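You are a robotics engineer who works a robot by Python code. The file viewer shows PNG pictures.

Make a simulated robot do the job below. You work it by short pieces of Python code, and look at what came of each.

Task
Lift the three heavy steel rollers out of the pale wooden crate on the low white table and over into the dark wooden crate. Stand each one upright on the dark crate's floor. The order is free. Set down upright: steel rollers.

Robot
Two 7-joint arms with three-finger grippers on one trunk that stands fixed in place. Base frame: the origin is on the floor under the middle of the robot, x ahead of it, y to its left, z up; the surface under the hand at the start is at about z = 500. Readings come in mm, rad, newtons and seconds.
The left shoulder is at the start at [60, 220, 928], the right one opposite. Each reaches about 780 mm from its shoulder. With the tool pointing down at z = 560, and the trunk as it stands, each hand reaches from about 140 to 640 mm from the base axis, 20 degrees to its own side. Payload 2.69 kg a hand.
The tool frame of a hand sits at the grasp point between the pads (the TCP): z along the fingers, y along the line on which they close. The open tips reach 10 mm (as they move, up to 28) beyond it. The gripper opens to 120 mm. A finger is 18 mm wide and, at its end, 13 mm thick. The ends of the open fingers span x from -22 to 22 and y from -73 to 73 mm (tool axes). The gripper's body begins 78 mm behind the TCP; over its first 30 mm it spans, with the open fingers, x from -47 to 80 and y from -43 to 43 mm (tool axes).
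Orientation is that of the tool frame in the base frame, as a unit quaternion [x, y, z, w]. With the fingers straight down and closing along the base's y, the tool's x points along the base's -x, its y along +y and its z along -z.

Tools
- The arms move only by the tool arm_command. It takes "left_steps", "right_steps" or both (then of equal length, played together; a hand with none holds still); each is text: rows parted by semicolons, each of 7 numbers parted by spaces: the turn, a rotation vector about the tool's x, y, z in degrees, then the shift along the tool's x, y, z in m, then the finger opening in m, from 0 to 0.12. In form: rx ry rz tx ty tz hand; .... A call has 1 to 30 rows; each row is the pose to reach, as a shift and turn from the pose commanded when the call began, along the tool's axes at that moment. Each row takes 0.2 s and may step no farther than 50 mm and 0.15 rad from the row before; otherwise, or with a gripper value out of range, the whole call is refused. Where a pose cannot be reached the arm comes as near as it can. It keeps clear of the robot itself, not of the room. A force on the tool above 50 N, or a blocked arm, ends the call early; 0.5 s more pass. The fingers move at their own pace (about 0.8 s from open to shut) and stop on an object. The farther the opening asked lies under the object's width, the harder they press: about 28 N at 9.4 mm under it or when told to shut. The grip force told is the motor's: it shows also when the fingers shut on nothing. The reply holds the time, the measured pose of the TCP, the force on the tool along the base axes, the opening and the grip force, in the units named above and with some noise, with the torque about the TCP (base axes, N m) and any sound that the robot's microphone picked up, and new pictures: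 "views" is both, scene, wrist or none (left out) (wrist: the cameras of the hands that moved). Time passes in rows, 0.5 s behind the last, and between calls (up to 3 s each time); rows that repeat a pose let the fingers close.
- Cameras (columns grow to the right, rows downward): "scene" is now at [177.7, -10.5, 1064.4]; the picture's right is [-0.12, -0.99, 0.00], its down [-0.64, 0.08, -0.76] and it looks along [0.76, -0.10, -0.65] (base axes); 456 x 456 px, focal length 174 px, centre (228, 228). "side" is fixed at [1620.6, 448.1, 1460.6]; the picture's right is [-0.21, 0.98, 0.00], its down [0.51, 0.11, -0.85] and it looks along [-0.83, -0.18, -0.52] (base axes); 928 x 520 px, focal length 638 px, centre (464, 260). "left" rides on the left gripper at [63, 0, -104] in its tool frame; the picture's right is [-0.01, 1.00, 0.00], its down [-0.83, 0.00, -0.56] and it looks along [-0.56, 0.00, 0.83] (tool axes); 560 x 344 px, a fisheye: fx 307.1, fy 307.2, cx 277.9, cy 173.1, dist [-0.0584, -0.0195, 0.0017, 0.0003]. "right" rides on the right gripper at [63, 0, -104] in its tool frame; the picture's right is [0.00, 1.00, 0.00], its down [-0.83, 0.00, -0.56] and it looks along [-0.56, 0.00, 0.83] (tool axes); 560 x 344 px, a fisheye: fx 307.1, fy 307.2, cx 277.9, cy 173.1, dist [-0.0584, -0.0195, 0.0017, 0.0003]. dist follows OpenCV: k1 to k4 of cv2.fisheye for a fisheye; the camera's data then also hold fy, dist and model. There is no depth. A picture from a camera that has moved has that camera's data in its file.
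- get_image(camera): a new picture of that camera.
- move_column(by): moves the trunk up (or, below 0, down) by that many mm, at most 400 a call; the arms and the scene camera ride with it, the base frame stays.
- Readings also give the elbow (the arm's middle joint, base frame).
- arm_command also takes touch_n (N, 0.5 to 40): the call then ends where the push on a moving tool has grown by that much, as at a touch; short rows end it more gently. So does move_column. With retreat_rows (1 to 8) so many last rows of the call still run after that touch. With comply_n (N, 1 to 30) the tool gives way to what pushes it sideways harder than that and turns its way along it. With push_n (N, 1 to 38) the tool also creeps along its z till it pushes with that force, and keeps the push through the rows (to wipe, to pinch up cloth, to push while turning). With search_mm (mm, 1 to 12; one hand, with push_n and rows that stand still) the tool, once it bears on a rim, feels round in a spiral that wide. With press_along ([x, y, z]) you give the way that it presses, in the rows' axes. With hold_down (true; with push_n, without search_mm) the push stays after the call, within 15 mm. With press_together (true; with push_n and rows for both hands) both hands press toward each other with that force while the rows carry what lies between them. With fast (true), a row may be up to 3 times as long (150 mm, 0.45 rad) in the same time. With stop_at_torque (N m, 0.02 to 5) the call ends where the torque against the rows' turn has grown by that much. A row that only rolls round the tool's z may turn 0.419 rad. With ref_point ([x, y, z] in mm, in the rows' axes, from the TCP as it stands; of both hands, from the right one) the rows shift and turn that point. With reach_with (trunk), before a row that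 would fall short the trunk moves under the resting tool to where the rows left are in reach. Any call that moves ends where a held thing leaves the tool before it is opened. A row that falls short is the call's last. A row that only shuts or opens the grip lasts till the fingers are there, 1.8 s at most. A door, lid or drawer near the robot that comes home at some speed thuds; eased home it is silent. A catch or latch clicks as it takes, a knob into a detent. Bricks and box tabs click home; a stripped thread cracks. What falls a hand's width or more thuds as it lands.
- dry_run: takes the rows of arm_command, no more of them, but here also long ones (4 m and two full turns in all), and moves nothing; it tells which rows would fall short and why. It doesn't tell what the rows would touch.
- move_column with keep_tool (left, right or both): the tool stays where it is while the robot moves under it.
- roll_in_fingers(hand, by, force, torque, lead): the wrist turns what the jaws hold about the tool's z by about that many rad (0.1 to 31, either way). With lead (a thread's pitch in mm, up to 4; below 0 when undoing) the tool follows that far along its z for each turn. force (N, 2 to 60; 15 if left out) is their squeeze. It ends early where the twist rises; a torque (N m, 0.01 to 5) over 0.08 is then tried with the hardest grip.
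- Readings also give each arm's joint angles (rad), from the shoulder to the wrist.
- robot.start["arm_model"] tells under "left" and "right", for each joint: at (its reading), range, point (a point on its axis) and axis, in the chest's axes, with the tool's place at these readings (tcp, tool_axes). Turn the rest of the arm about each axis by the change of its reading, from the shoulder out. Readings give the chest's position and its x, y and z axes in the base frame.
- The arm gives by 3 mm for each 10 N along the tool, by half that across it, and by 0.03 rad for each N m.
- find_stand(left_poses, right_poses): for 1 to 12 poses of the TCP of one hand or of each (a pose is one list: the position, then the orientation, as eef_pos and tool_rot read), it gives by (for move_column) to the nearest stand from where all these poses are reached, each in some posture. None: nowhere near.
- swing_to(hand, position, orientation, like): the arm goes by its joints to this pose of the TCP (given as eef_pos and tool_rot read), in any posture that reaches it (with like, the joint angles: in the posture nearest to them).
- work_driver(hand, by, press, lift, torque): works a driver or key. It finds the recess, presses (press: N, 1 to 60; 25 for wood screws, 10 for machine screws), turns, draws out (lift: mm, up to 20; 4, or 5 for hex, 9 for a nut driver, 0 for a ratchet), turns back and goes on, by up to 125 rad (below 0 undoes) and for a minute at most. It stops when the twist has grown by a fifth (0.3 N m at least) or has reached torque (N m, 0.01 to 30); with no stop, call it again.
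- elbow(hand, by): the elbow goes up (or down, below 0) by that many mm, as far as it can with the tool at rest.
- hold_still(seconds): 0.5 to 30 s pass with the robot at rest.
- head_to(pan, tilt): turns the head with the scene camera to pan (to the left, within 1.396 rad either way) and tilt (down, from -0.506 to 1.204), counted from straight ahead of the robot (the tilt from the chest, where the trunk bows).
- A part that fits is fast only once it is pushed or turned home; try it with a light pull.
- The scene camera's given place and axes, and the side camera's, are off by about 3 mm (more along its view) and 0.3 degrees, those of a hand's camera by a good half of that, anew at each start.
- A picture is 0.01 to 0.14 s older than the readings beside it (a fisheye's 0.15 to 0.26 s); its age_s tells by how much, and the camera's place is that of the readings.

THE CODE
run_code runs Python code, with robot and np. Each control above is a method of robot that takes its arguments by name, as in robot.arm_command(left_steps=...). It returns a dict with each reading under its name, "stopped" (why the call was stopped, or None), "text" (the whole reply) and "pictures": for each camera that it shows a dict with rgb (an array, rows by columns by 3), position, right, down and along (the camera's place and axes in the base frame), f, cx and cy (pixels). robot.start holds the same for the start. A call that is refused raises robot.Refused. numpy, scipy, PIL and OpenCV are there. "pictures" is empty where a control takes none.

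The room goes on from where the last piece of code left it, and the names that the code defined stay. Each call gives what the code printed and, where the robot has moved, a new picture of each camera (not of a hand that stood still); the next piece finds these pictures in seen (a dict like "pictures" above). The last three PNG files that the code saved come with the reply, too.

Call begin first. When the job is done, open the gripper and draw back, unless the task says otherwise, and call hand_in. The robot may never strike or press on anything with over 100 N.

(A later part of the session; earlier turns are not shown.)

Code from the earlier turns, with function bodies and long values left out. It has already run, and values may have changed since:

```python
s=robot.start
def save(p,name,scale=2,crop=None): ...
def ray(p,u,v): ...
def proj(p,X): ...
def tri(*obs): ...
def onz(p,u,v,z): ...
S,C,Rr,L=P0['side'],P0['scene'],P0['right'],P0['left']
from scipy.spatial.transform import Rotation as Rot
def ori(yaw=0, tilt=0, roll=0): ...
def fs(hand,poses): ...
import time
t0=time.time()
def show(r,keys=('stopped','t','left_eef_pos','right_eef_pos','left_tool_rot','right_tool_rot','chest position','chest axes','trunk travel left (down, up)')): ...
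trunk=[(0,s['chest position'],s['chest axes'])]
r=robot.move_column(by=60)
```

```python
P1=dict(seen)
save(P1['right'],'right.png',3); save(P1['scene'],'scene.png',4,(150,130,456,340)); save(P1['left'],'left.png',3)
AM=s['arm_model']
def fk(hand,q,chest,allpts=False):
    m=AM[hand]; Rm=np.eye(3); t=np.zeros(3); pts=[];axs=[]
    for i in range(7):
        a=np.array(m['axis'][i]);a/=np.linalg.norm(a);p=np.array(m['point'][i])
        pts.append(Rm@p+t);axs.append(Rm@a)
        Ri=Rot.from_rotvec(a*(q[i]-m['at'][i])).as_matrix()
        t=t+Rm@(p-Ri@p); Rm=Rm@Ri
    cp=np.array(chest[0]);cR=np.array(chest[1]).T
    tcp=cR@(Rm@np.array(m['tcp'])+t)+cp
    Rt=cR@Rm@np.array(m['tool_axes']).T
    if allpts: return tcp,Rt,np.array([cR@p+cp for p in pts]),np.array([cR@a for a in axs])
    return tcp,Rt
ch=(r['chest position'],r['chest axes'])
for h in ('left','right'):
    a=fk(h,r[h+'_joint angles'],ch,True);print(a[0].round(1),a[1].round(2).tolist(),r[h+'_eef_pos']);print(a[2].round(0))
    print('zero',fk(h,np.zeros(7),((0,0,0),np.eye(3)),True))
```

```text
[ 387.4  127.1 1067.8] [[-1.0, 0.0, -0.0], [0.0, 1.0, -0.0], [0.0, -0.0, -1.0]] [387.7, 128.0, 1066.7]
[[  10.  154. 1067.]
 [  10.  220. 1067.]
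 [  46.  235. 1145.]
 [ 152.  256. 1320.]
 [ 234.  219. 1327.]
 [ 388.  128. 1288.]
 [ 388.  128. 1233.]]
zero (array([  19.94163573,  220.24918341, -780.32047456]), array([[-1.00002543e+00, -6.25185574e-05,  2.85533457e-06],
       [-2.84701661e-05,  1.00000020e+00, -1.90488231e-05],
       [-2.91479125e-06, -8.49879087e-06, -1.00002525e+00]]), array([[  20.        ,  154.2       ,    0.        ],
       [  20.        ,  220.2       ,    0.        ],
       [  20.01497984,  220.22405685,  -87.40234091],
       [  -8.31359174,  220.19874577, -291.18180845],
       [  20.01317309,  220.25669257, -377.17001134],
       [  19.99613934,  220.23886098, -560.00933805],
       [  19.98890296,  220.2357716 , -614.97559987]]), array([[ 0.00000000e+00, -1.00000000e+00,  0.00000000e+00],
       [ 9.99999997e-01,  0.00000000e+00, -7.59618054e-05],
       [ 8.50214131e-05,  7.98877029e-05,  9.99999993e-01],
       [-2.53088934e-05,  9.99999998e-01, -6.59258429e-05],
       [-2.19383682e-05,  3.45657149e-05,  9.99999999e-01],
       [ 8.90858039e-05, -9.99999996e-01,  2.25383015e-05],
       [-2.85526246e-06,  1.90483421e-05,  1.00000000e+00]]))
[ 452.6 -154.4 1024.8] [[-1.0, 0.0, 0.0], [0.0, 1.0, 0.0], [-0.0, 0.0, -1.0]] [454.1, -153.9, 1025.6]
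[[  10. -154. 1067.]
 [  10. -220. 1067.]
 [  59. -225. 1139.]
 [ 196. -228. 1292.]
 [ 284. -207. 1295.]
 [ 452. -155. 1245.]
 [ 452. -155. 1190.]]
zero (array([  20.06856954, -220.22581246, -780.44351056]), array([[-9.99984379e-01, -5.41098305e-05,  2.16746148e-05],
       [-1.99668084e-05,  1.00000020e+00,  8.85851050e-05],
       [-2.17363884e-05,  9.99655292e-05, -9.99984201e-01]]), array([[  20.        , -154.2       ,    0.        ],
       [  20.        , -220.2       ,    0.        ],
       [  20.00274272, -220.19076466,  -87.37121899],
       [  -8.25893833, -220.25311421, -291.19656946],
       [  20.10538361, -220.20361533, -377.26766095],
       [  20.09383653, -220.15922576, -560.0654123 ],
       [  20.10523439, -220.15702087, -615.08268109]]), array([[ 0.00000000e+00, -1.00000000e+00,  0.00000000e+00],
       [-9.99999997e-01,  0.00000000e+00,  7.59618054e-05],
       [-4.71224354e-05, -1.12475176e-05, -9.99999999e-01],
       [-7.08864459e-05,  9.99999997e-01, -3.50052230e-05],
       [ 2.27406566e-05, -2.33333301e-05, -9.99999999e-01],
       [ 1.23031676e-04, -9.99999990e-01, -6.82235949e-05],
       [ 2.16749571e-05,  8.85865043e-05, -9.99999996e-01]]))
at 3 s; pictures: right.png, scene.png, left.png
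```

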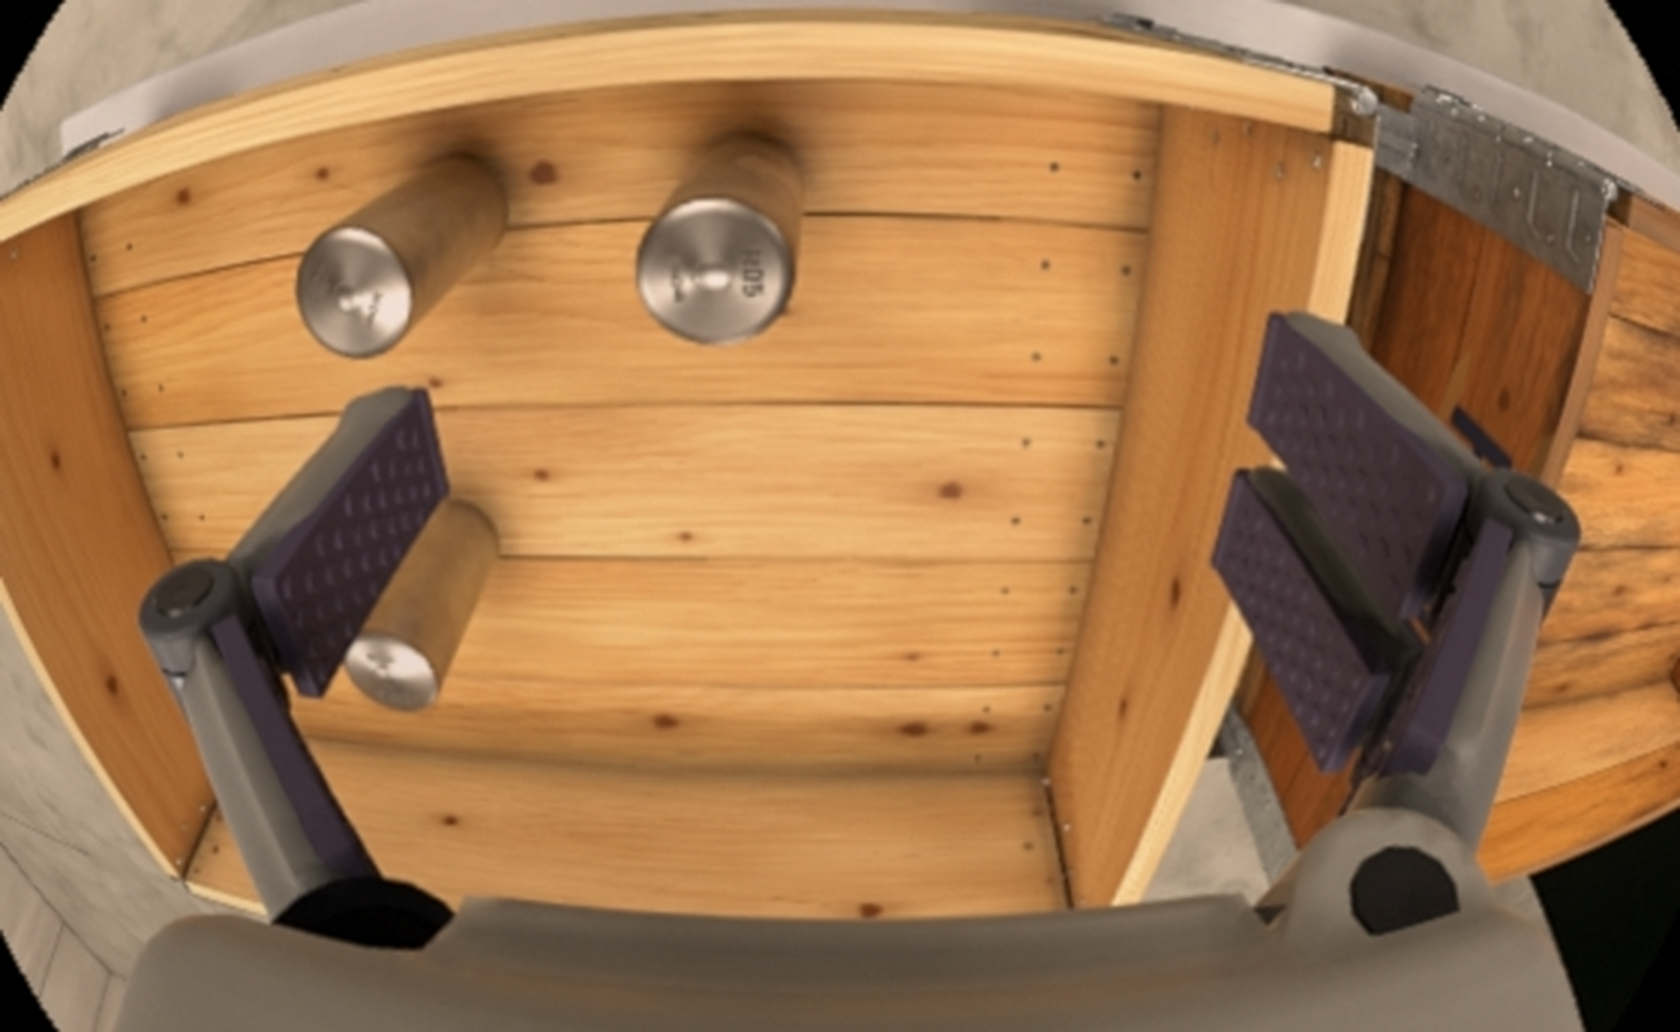

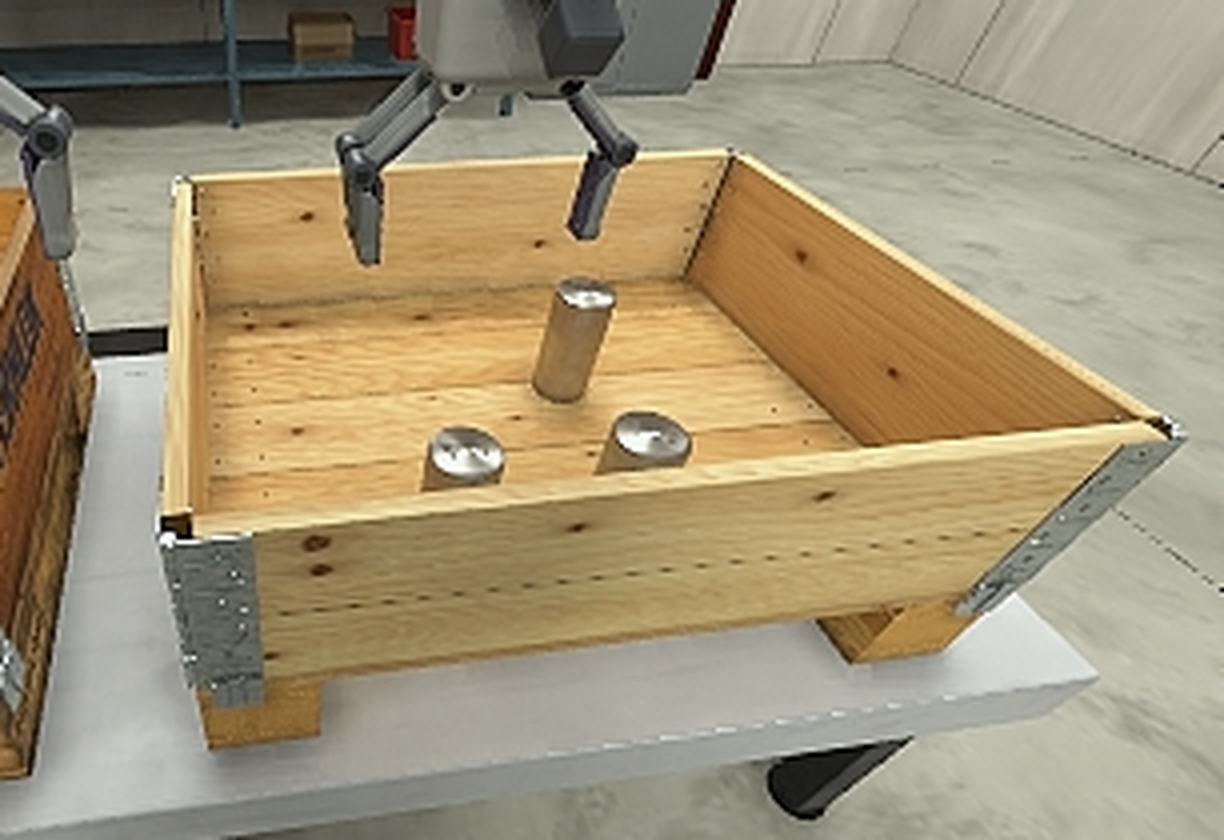

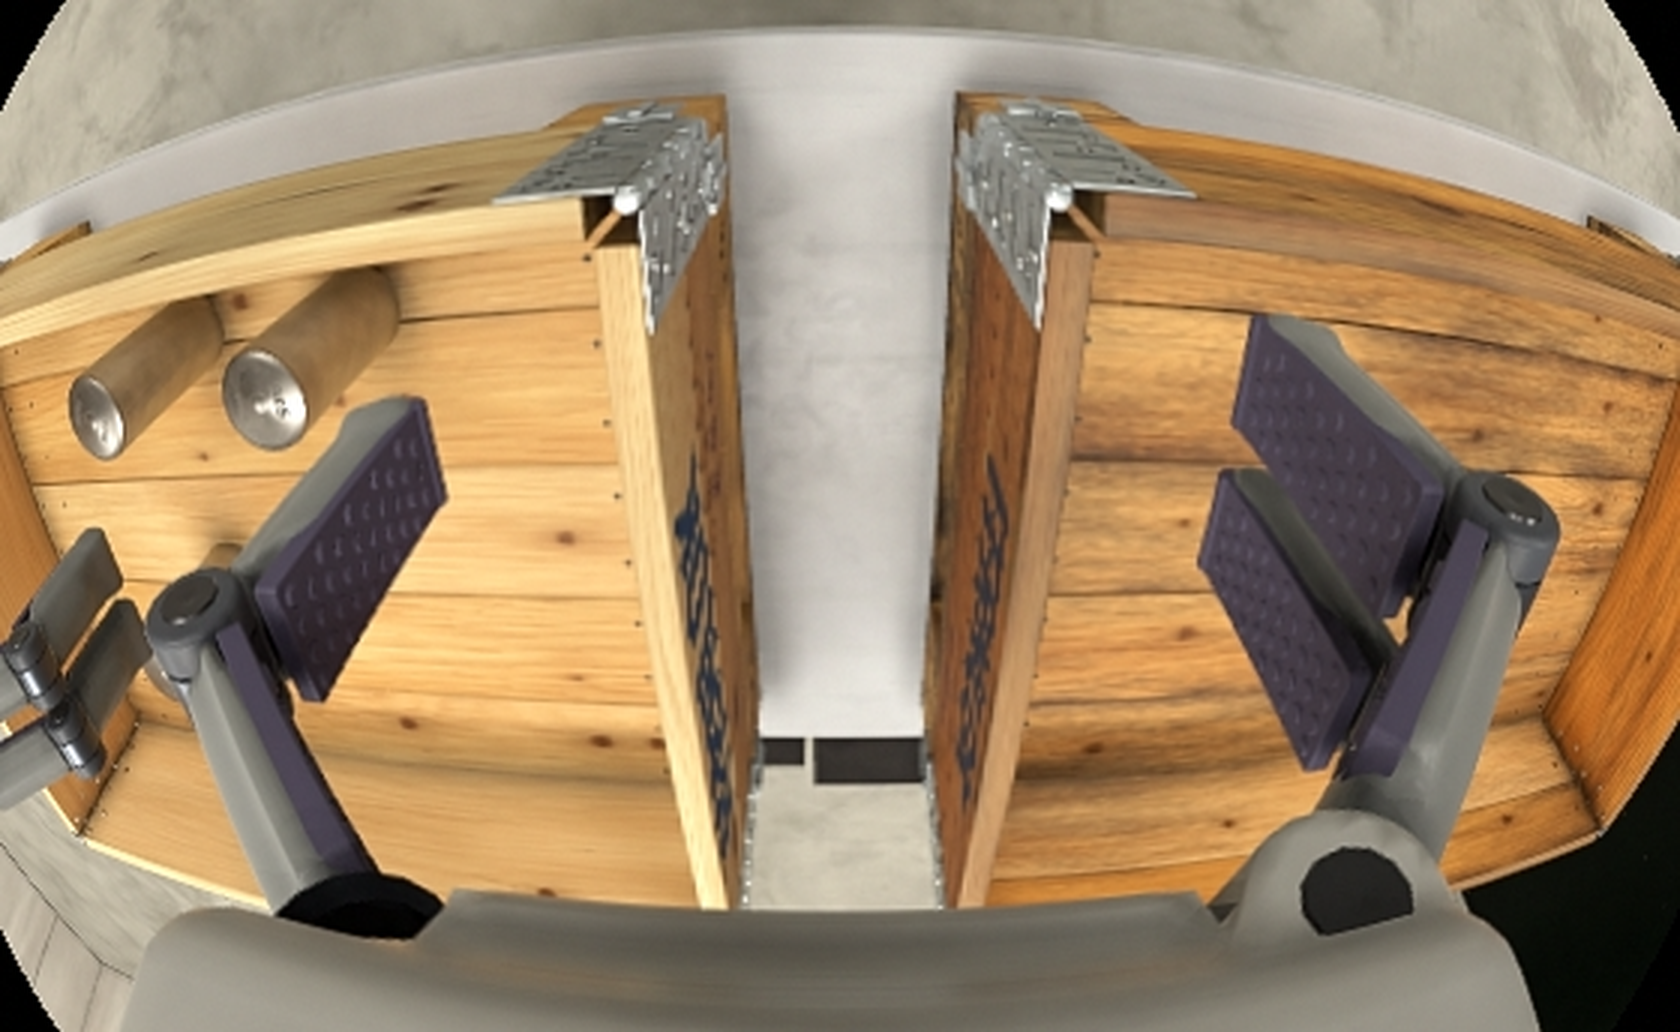

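```python
R1,L1,C1,S1=P1['right'],P1['left'],P1['scene'],P1['side']
print('A',tri((Rr,663/3,422/3),(R1,716/3,276/3),(L1,263/3,402/3),(S,559/2,468/2),(C1,150+467/4,130+453/4)))
print('B',tri((Rr,196/3,434/3),(R1,353/3,296/3),(L1,95/3,421/3),(S,418/2,452/2),(C1,150+653/4,130+436/4)))
print('C',tri((R1,390/3,672/3),(S,248/2,560/2),(C1,150+587/4,130+293/4)))
print('knot1',tri((Rr,459/3,237/3),(R1,543/3,173/3),(L1,240/3,301/3),(S,493/2,557/2)))
print('knot2',tri((Rr,980/3,624/3),(R1,950/3,490/3),(L1,566/3,538/3)))
print('knot3',tri((Rr,643/3,856/3),(R1,665/3,721/3),(L1,408/3,723/3)))
print('pin',tri((R1,1365/3,101/3),(L1,626/3,199/3),(L,174,106),(Rr,1587/3,203/3)))
print('pin dark',tri((R1,1610/3,190/3),(L1,1060/3,198/3),(L,390,104)))
print('inner rim near',onz(R1,850/3,78/3,829),onz(R1,80/3,212/3,829),'outer',onz(R1,850/3,22/3,829))
print('left wall inner',onz(L1,598/3,250/3,829),onz(L1,700/3,900/3,829),'outer',onz(L1,637/3,245/3,829))
print('dark wall inner',onz(L1,1092/3,245/3,829),onz(L1,990/3,890/3,829),'outer',onz(L1,1053/3,242/3,829),'near inner',onz(L1,1105/3,235/3,829),onz(L1,1650/3,365/3,829))
print('dark knot',tri((L1,1187/3,633/3),(S,1143/2,691/2)))
from scipy.optimize import least_squares
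CH={0:(trunk[0][1],trunk[0][2]),70:(trunk[1][1],trunk[1][2]),130:(trunk[2][1],trunk[2][2])}
def ik(hand,p,Rq,chest,q0,w=0.0):
    lo,hi=np.array(AM[hand]['range']).T
    Rm=Rq.as_matrix()
    def f(q):
        t,Rt=fk(hand,q,chest)
        return np.r_[(t-p),200*Rot.from_matrix(Rt@Rm.T).as_rotvec(),w*(q-q0)]
    o=least_squares(f,np.clip(q0,lo+1e-3,hi-1e-3),bounds=(lo,hi),max_nfev=60)
    return o.x,np.linalg.norm(o.fun[:6])
qR=np.array(s['right_joint angles']);qL=np.array(s['left_joint angles'])
for t in (45,50,55,60,70):
  for roll in (0,180):
    q0=qR.copy(); 
    if roll: q0[6]-=np.pi
    q,e=ik('right',np.array((749,-410,750.)),ori(-15,t,roll),CH[0],q0,0.01)
    print(t,roll,q.round(2),round(e,1),fk('right',q,CH[0],True)[2][[3,5]].round(0).tolist())
```

```text
A (array([ 509.3, -200.3,  775.5]), [0.5, 0.3, 2.5, 2.4, 0.5])
B (array([ 508.1, -371.4,  775.7]), [2.2, 2.4, 2.6, 2.1, 0.7])
C (array([ 741. , -414.9,  775.4]), [3.7, 2.1, 2.5])
knot1 (array([ 490. , -317.2,  630.9]), [0.9, 1.2, 2.3, 2.5])
knot2 (array([702. , -74.7, 631.6]), [3.1, 2.1, 2.1])
knot3 (array([ 914.9, -281.6,  634.3]), [4.9, 2.2, 3.8])
pin (array([405.4,  45.6, 825.7]), [2.0, 0.4, 1.4, 1.7])
pin dark (array([405.5, 217.6, 821.8]), [0.9, 1.6, 2.0])
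inner rim near [ 422.5 -148.2  829. ] [ 425.2 -495.   829. ] outer [ 403.1 -148.4  829. ]
left wall inner [425.1  33.6 829. ] [867.6  32.3 829. ] outer [424.   49.8 829. ]
dark wall inner [423.2 229.  829. ] [855.7 231.  829. ] outer [422.9 212.8 829. ] near inner [418.6 234.  829. ] [441.4 625.3 829. ]
dark knot (array([718.6, 411.9, 722.4]), [41.2, 41.2])
45 0 [ 2.27  0.37  0.42  0.45 -0.63 -0.55  0.19] 0.0 [[337.0, -313.0, 947.0], [599.0, -370.0, 906.0]]
45 180 [ 2.25  0.4   0.58  0.45 -0.82 -0.57 -2.91] 0.0 [[336.0, -318.0, 944.0], [598.0, -370.0, 906.0]]
50 0 [ 2.35  0.43  0.44  0.69 -0.97 -0.36  0.49] 0.0 [[329.0, -330.0, 967.0], [586.0, -366.0, 892.0]]
50 180 [ 2.32  0.47  0.57  0.69 -1.15 -0.4  -2.59] 0.0 [[327.0, -337.0, 962.0], [586.0, -366.0, 892.0]]
55 0 [ 2.4   0.41  0.27  0.82 -1.25 -0.18  0.91] 0.0 [[328.0, -327.0, 980.0], [575.0, -363.0, 876.0]]
55 180 [ 2.41  0.39  0.22  0.82 -1.16 -0.16 -2.28] 0.0 [[329.0, -323.0, 982.0], [575.0, -363.0, 876.0]]
60 0 [ 2.38  0.5   0.45  0.92 -2.15 -0.24  1.62] 0.0 [[320.0, -347.0, 974.0], [565.0, -361.0, 860.0]]
60 180 [ 2.39  0.48  0.42  0.92 -2.16 -0.23 -1.48] 0.0 [[321.0, -344.0, 976.0], [565.0, -361.0, 860.0]]
70 0 [ 2.18  0.69  0.96  1.01 -2.86 -0.46  1.85] 0.0 [[301.0, -386.0, 929.0], [549.0, -356.0, 825.0]]
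70 180 [ 2.18  0.69  0.96  1.01 -2.86 -0.46 -1.29] 0.0 [[301.0, -386.0, 929.0], [549.0, -356.0, 825.0]]
at 3 s; pictures: none, as the robot has not moved
```

```python
last=dict(r)
def upd(r):
    global last
    last=dict(r); return r
def pose(h): return np.array(last[h+'_eef_pos'],float),Rot.from_quat(last[h+'_tool_rot'])
def brief(r,hs=('left','right')):
    print('t',r['t'],'stopped',r['stopped'],'chest',r.get('chest position'))
    for h in hs:
        print(' ',h,r[h+'_eef_pos'],'z-axis',Rot.from_quat(r[h+'_tool_rot']).as_matrix()[:,2].round(3),'F',r[h+'_contact_force'],'T',r[h+'_wrist_torque'],'gap',r[h+'_finger_gap'],r[h+'_finger_force'],'\n     q',r[h+'_joint angles'],'elbow',r[h+'_elbow'])
    known=('t:','left_','right_','trunk travel','chest ','head pan')
    for l in r['text'].splitlines():
        if not l.startswith(known): print('  >>',l)
def mkrows(R0,dp,rv,grip,step=25,rstep=0.1,hold=0,nmin=2):
    # dp base-frame mm, rv rotvec in tool frame (rad)
    n=int(np.ceil(max(np.linalg.norm(dp)/step,np.linalg.norm(rv)/rstep,1)))
    n=max(n+2,nmin)
    v=np.minimum(np.minimum(np.arange(1,n+1),np.arange(n,0,-1))/3.,1); sfr=np.cumsum(v)/v.sum()
    d=R0.inv().apply(dp)/1000
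    rows=[list(np.degrees(rv*a))+list(d*a)+[grip] for a in sfr]
    rows+= [rows[-1]]*hold
    return rows
def txt(rows): return '; '.join(' '.join('%.5f'%x for x in r) for r in rows)
def goto(h,p,R,grip,step=25,rstep=0.1,dry=False,hold=0,rv=None,**kw):
    p0,R0=pose(h)
    if R is None: R=R0
    if rv is None: rv=(R0.inv()*R).as_rotvec()
    rows=mkrows(R0,np.array(p,float)-p0,np.array(rv),grip,step,rstep,hold)
    if dry: return robot.dry_run(**{h+'_steps':txt(rows)})['text']
    r=upd(robot.arm_command(**{h+'_steps':txt(rows)},**kw)); brief(r,(h,)); return r
r=upd(robot.move_column(by=-60)); brief(r)
for sg in (1,-1):
    print(sg,robot.dry_run(right_steps=f'0 0 {sg*90} 0 0 0 0.12; 0 0 {sg*179} 0 0 0 0.12')['text'])
    print(sg,robot.dry_run(left_steps=f'0 0 {sg*90} 0 0 0 0.12; 0 0 {sg*179} 0 0 0 0.12')['text'])
```

```text
t 4.0 stopped None chest [25.6, -0.7, 1009.4]
  left [386.7, 126.8, 1011.2] z-axis [ 0.006 -0.    -1.   ] F [-0.1, -0.7, -0.4] T [0.0, 0.04, -0.02] gap 120.0 0.1 
     q [2.964, 0.463, 1.0, 1.655, -0.724, -1.524, 0.908] elbow [205.4, 328.0, 1223.4]
  right [451.1, -153.5, 968.0] z-axis [ 0.012  0.002 -1.   ] F [0.1, 0.0, 0.5] T [0.01, 0.01, 0.03] gap 119.9 0.2 
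     q [2.969, 0.284, 0.613, 1.484, -0.548, -1.325, 0.571] elbow [216.8, -286.1, 1225.9]
1 right hand would fall short: row 2 (row 2: joint 1, 7 at its end (1 is at the shoulder); short by 1.0 mm and 0.681 rad; another posture of the arm reaches the last pose; with reach_with the robot looks for a place from which the rows are in reach)
1 every row is in reach
-1 every row is in reach
-1 left hand would fall short: row 2 (row 2: joint 1, 7 at its end (1 is at the shoulder); short by 2.0 mm and 1.03 rad; another posture of the arm reaches the last pose; with reach_with the robot looks for a place from which the rows are in reach)
at 4 s; pictures: scene, right, left, side
```

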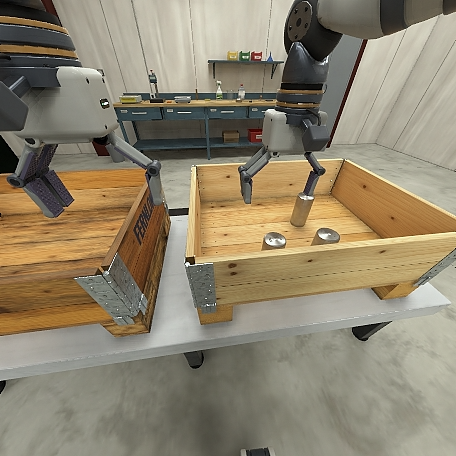

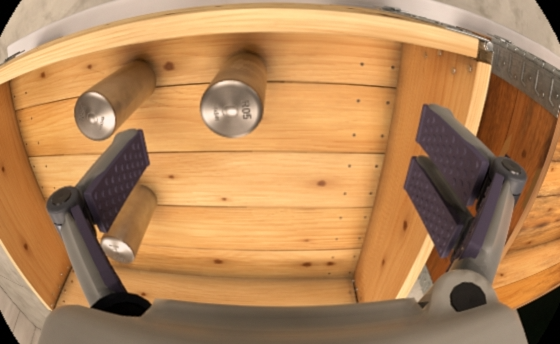

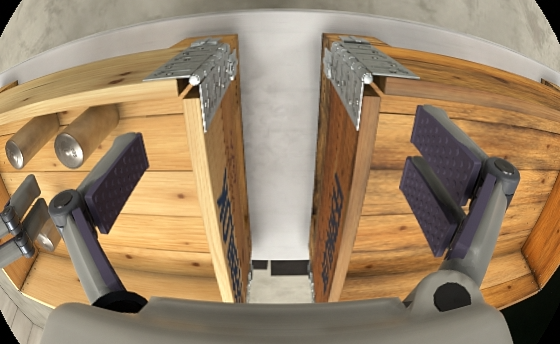

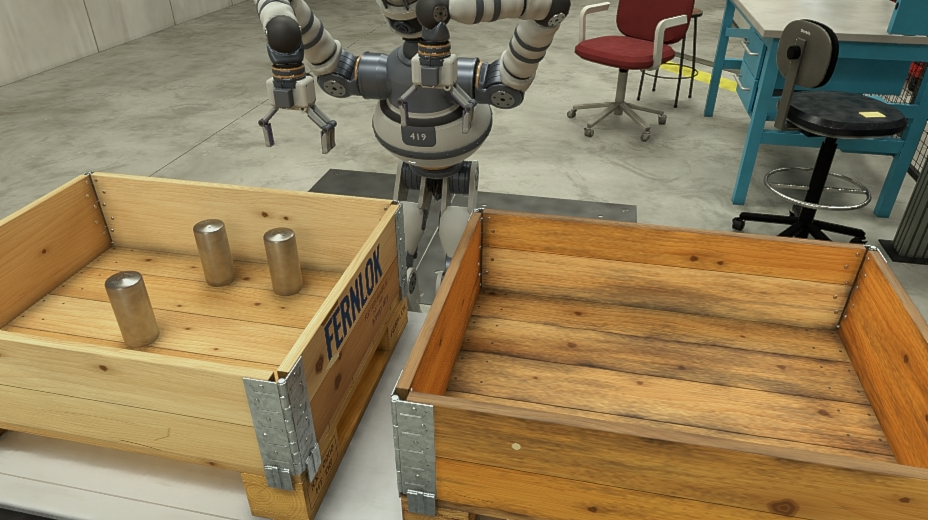

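```python
r=goto('left',(450,340,1000),ori(0,0,90),0.12,step=35)
r=goto('left',(470,380,990),ori(0,0,180),0.12,step=35)
r=goto('right',(490,-190,950),ori(0,0,-90),0.12)
r=goto('right',(509,-200,860),ori(0,0,180),0.12)
r=robot.get_image(camera='right'); R2=r['pictures']['right']; save(R2,'right.png',3)
```

```text
t 8.1 stopped None chest [26.9, 0.6, 1007.1]
  left [449.0, 341.3, 998.5] z-axis [-0.004  0.001 -1.   ] F [0.1, -0.9, 0.2] T [-0.01, -0.03, -0.02] gap 120.0 0.0 
     q [2.716, 0.864, 1.169, 1.337, -1.159, -1.857, -1.131] elbow [204.7, 425.5, 1131.2]
  >> left joints allow a turn about the tool's z of: [1.92, -4.189]
t 12.0 stopped None chest [25.5, -0.2, 1009.4]
  left [469.6, 379.0, 990.4] z-axis [-0.002 -0.004 -1.   ] F [0.5, 0.3, -0.6] T [-0.02, -0.02, 0.0] gap 120.0 0.1 
     q [2.58, 0.862, 1.285, 1.15, -1.283, -1.901, -2.864] elbow [221.1, 424.5, 1113.9]
  >> left joints allow a turn about the tool's z of: [0.175, -6.109]
t 16.1 stopped None chest [25.1, 0.4, 1009.2]
  right [489.4, -192.2, 949.3] z-axis [-0.004  0.001 -1.   ] F [0.3, 0.4, 0.0] T [0.02, 0.0, 0.03] gap 119.9 0.1 
     q [2.634, 0.499, 1.04, 1.318, -0.974, -1.567, -0.906] elbow [261.8, -338.4, 1152.0]
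  >> right joints allow a turn about the tool's z of: [4.887, -2.094]
t 19.9 stopped None chest [28.1, 0.0, 1005.8]
  right [509.1, -199.7, 859.6] z-axis [ 0.    -0.004 -1.   ] F [0.0, 0.1, 0.0] T [-0.05, 0.03, -0.01] gap 119.9 0.0 
     q [2.416, 0.557, 1.143, 1.36, -1.176, -1.478, -2.44] elbow [289.9, -352.3, 1093.9]
  >> right joints allow a turn about the tool's z of: [6.283, -0.524]
at 20 s; pictures: scene, right, left, side, right.png
```

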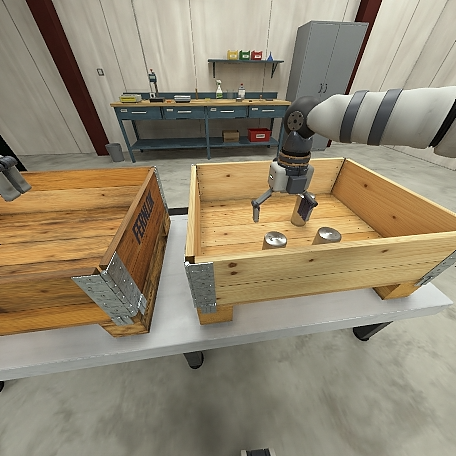

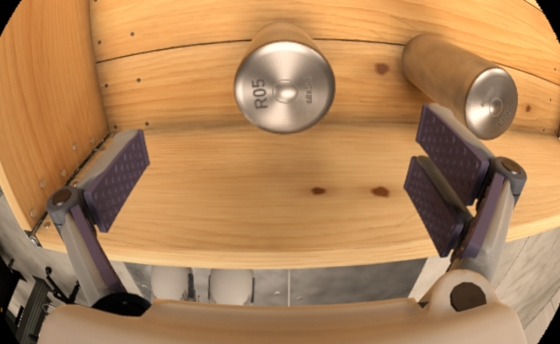

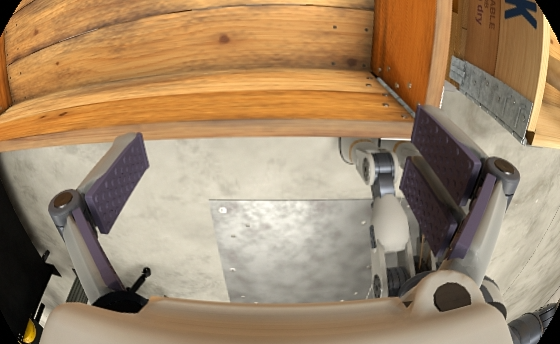

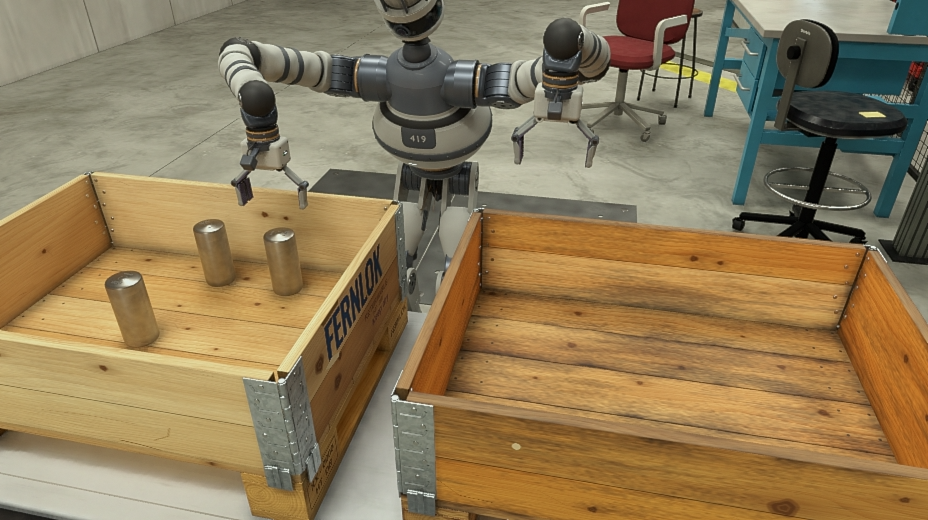

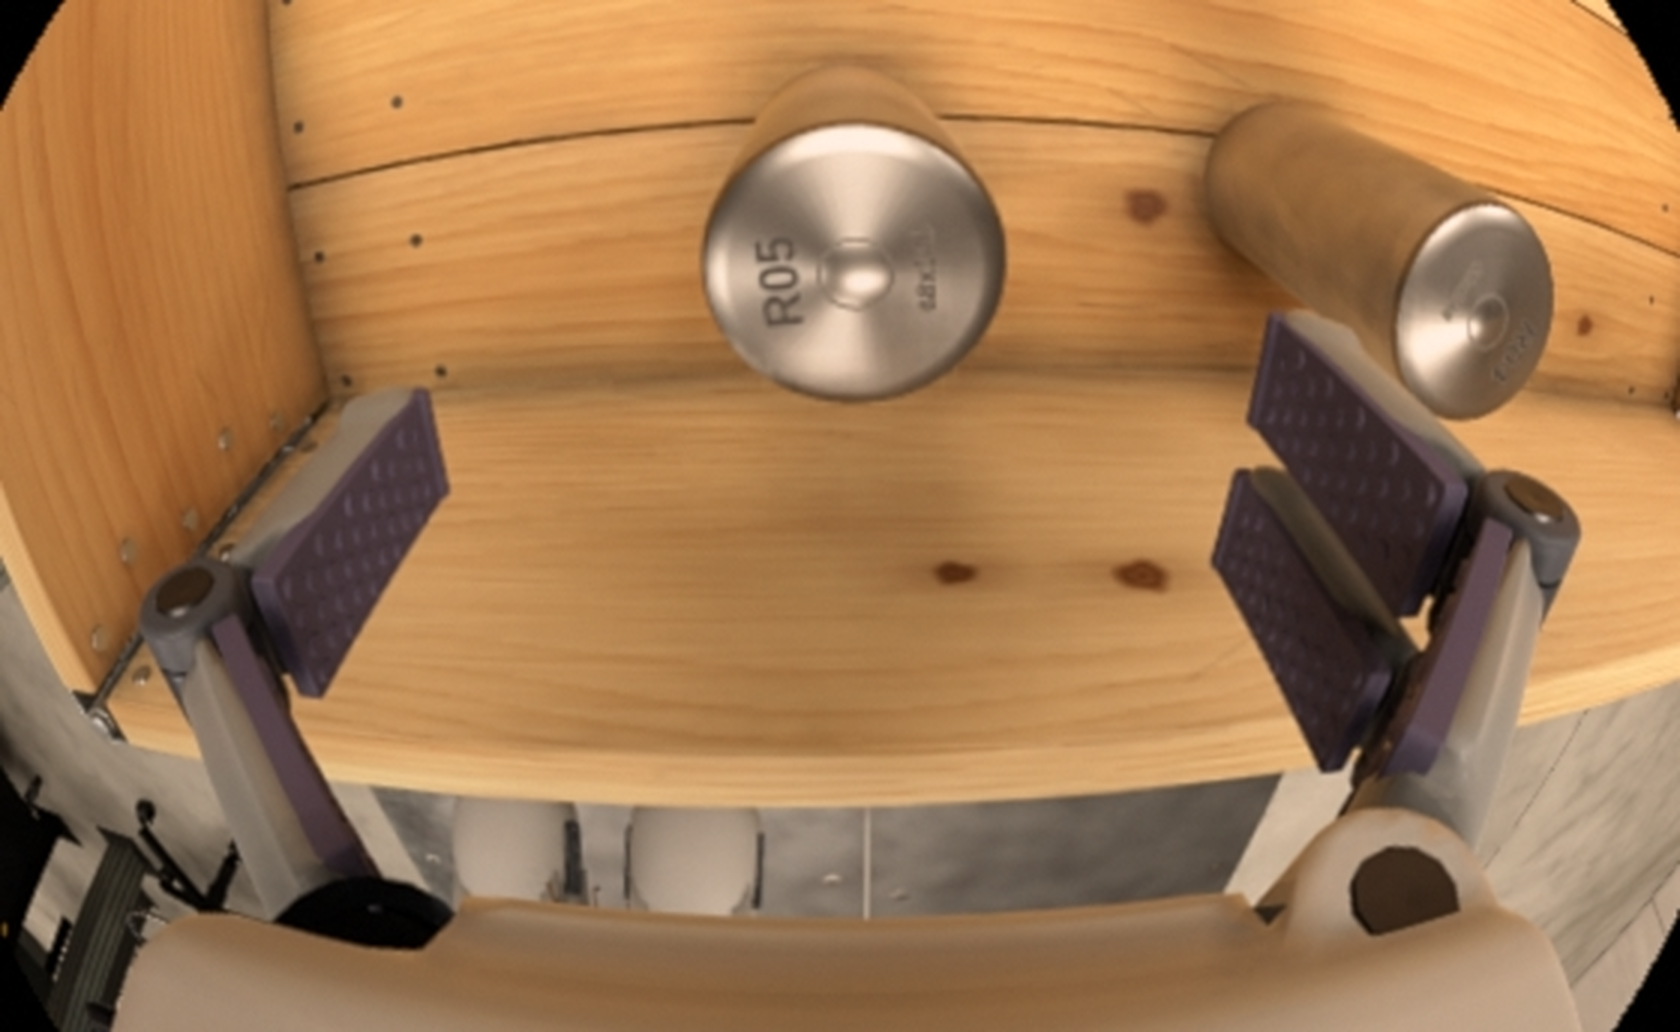

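```python
print('A',tri((Rr,663/3,422/3),(R1,716/3,276/3),(R2,856/3,273/3),(L1,263/3,402/3),(S,559/2,468/2)))
print('B',tri((Rr,196/3,434/3),(R1,353/3,296/3),(R2,1486/3,322/3),(S,418/2,452/2)))
print('knot',tri((Rr,459/3,237/3),(R1,543/3,173/3),(R2,1145/3,205/3),(S,493/2,557/2)))
pts=[onz(R2,u/3,v/3,774) for u,v in [(702,265),(1006,262),(855,122),(855,402)]];print(pts)
save(R2,'r1.png',8,(230,35,340,140))
r=goto('right',(508.5,-201.5,810),ori(0,0,180),0.12,step=15)
r=robot.get_image(camera='right'); R3=r['pictures']['right']; save(R3,'right.png',3)
```

```text
A (array([ 509.6, -201.1,  774.9]), [0.5, 0.8, 2.2, 2.8, 2.3])
B (array([ 509.5, -373.3,  776.1]), [1.8, 4.5, 5.4, 1.5])
knot (array([ 492. , -318.2,  631. ]), [1.6, 2.8, 4.6, 2.2])
[array([ 512.2, -169.6,  774. ]), array([ 513.6, -236.2,  774. ]), array([ 544.2, -202.5,  774. ]), array([ 478.3, -203.5,  774. ])]
t 21.4 stopped None chest [28.1, 0.0, 1005.8]
  right [507.4, -200.2, 810.6] z-axis [ 0.    -0.004 -1.   ] F [-0.5, 0.5, 0.2] T [-0.01, -0.01, -0.01] gap 119.9 0.0 
     q [2.346, 0.567, 1.093, 1.403, -1.22, -1.367, -2.417] elbow [293.1, -357.1, 1081.2]
  >> right joints allow a turn about the tool's z of: [6.283, -0.524]
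at 21 s; pictures: scene, right, side, r1.png, right.png
```

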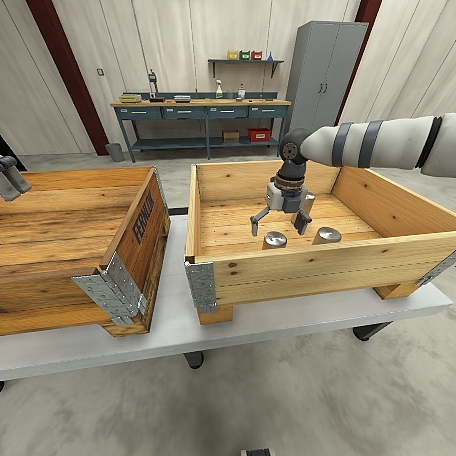

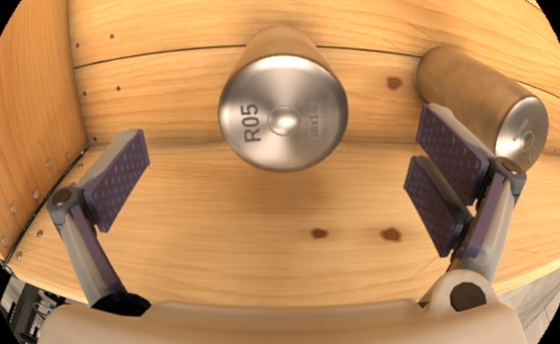

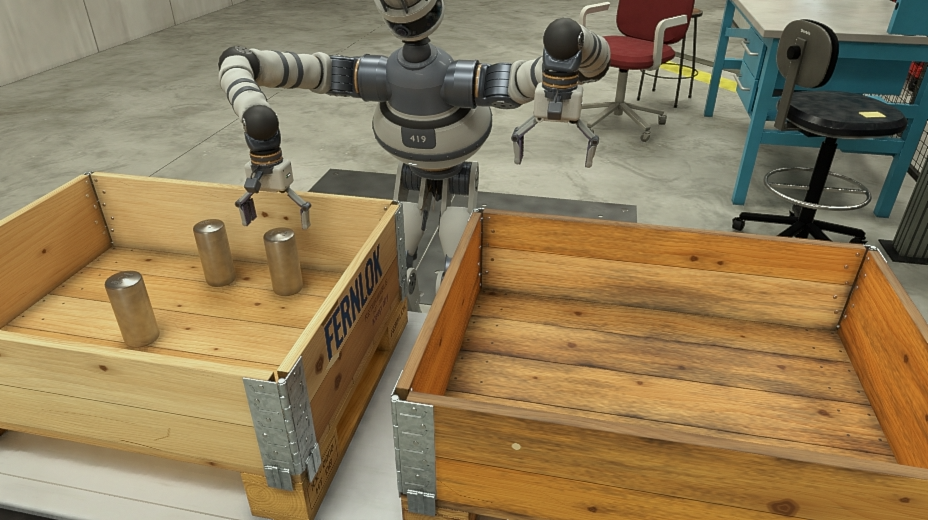

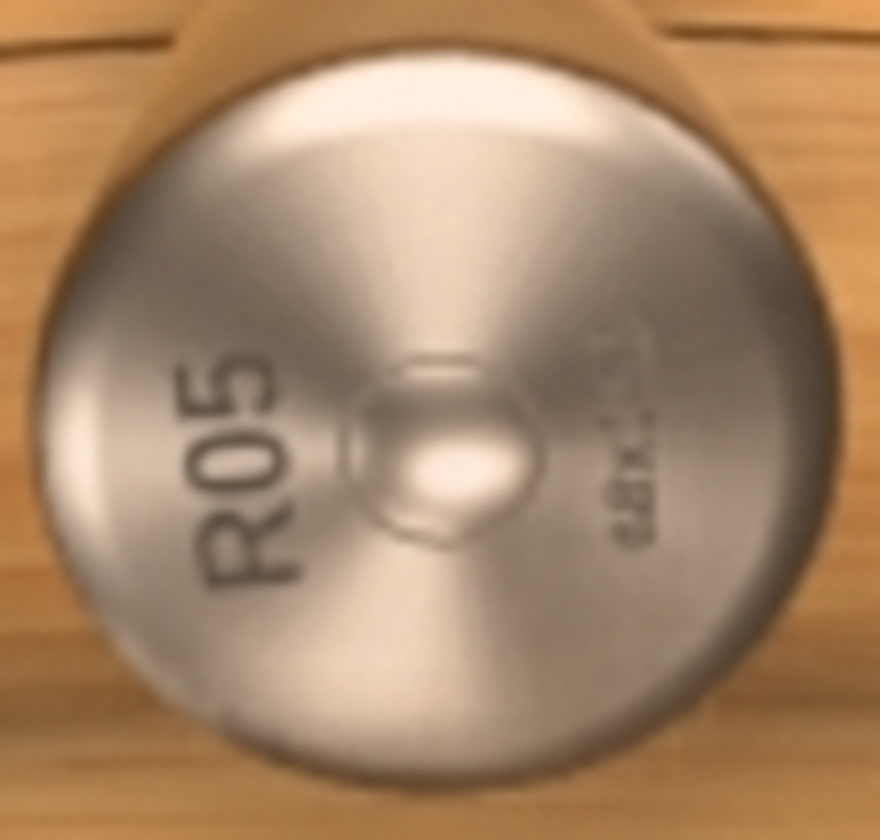

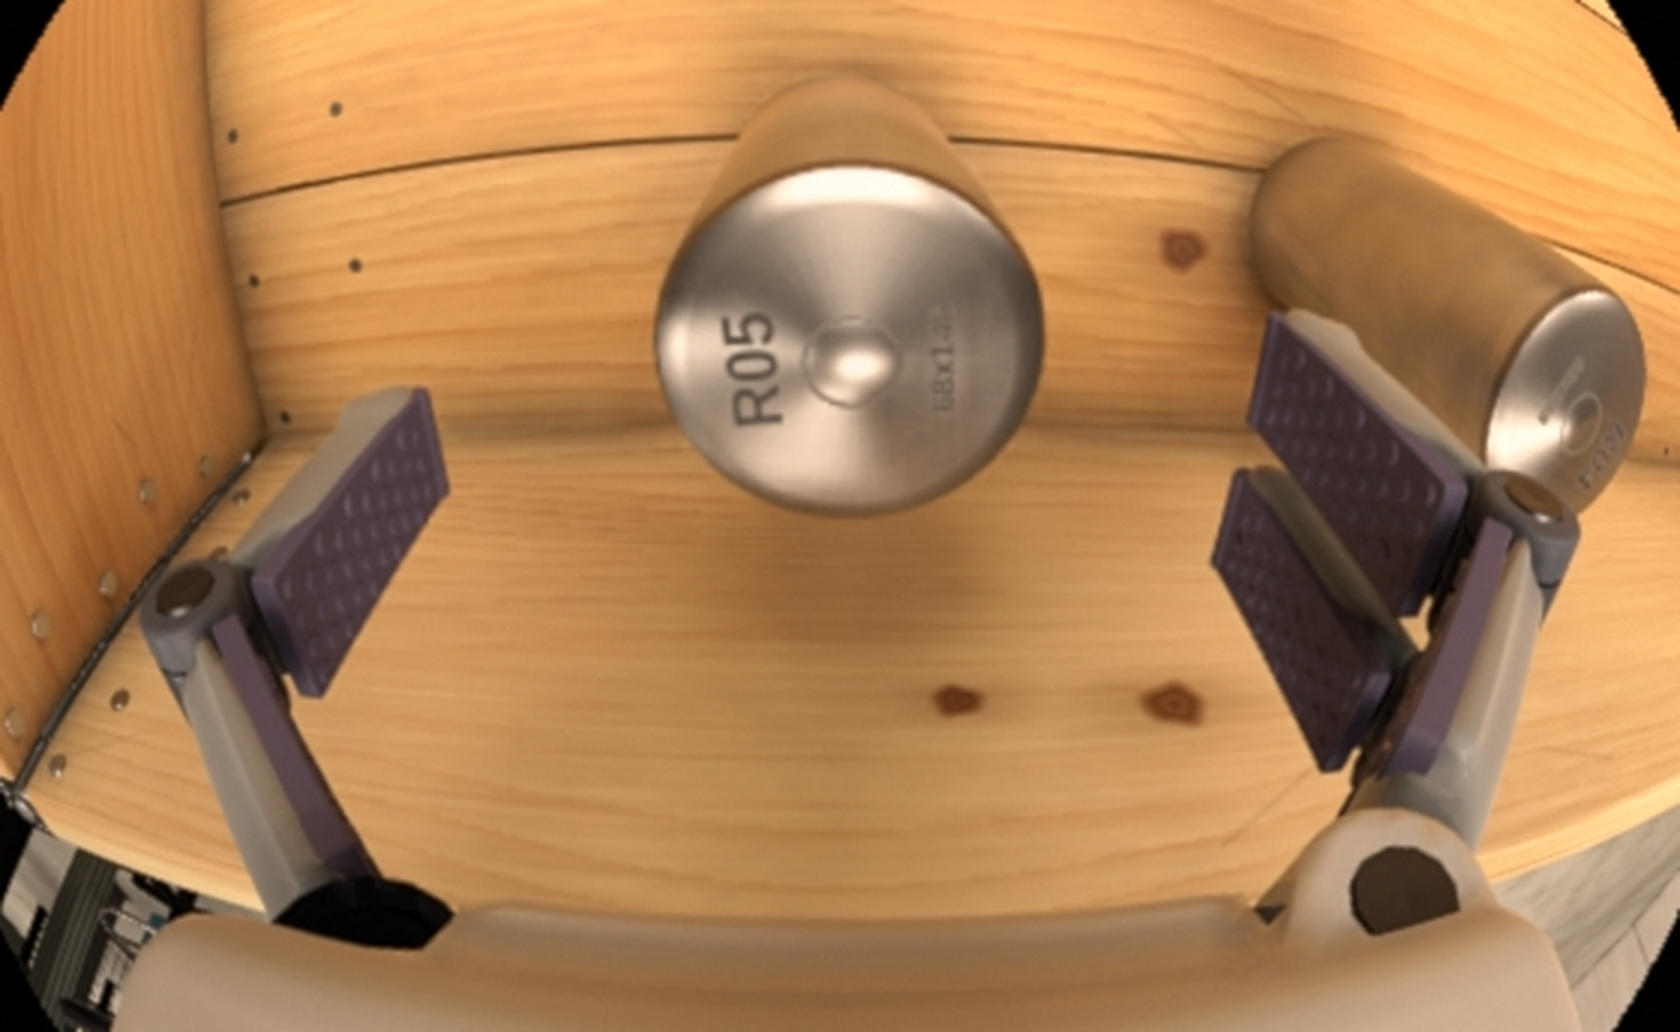

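```python
def fitrim(p,uv,rad=34.,z0=773,fixz=None):
    def f(x):
        z=x[2] if fixz is None else fixz
        out=[]
        for u,v in uv:
            o,d=ray(p,u,v);X=o+d*(z-o[2])/d[2]
            out.append(np.hypot(X[0]-x[0],X[1]-x[1])-rad)
        return np.array(out+[1e-3*(x[2]-z0)])
    c=np.mean([onz(p,u,v,z0) for u,v in uv],0)
    o=least_squares(f,c);return o.x.round(1),np.abs(o.fun).max().round(2)
print(fitrim(R3,np.array([(655,345),(1046,335),(852,163),(852,517),(715,470),(990,465)])/3))
print(fitrim(R2,np.array([(702,265),(1006,262),(855,122),(855,402)])/3))
print(onz(R3,853/3,362/3,773))
r=goto('right',(510,-202.5,740),ori(0,0,180),0.12,step=10,touch_n=6)
r=robot.get_image(camera='right'); save(r['pictures']['right'],'right.png',3)
```

```text
(array([ 510.8, -202.8,  769.5]), np.float64(0.3))
(array([ 509.7, -203. ,  769.2]), np.float64(0.21))
[ 510.7 -203.   773. ]
t 24.9 stopped None chest [28.0, 0.0, 1006.0]
  right [512.6, -202.5, 739.7] z-axis [ 0.     0.004 -1.   ] F [-0.3, 0.0, -0.1] T [0.0, -0.01, 0.02] gap 119.9 0.0 
     q [2.21, 0.557, 1.058, 1.382, -1.29, -1.229, -2.416] elbow [301.6, -350.4, 1041.6]
  >> right joints allow a turn about the tool's z of: [6.283, -0.524]
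at 25 s; pictures: scene, right, side, right.png
```

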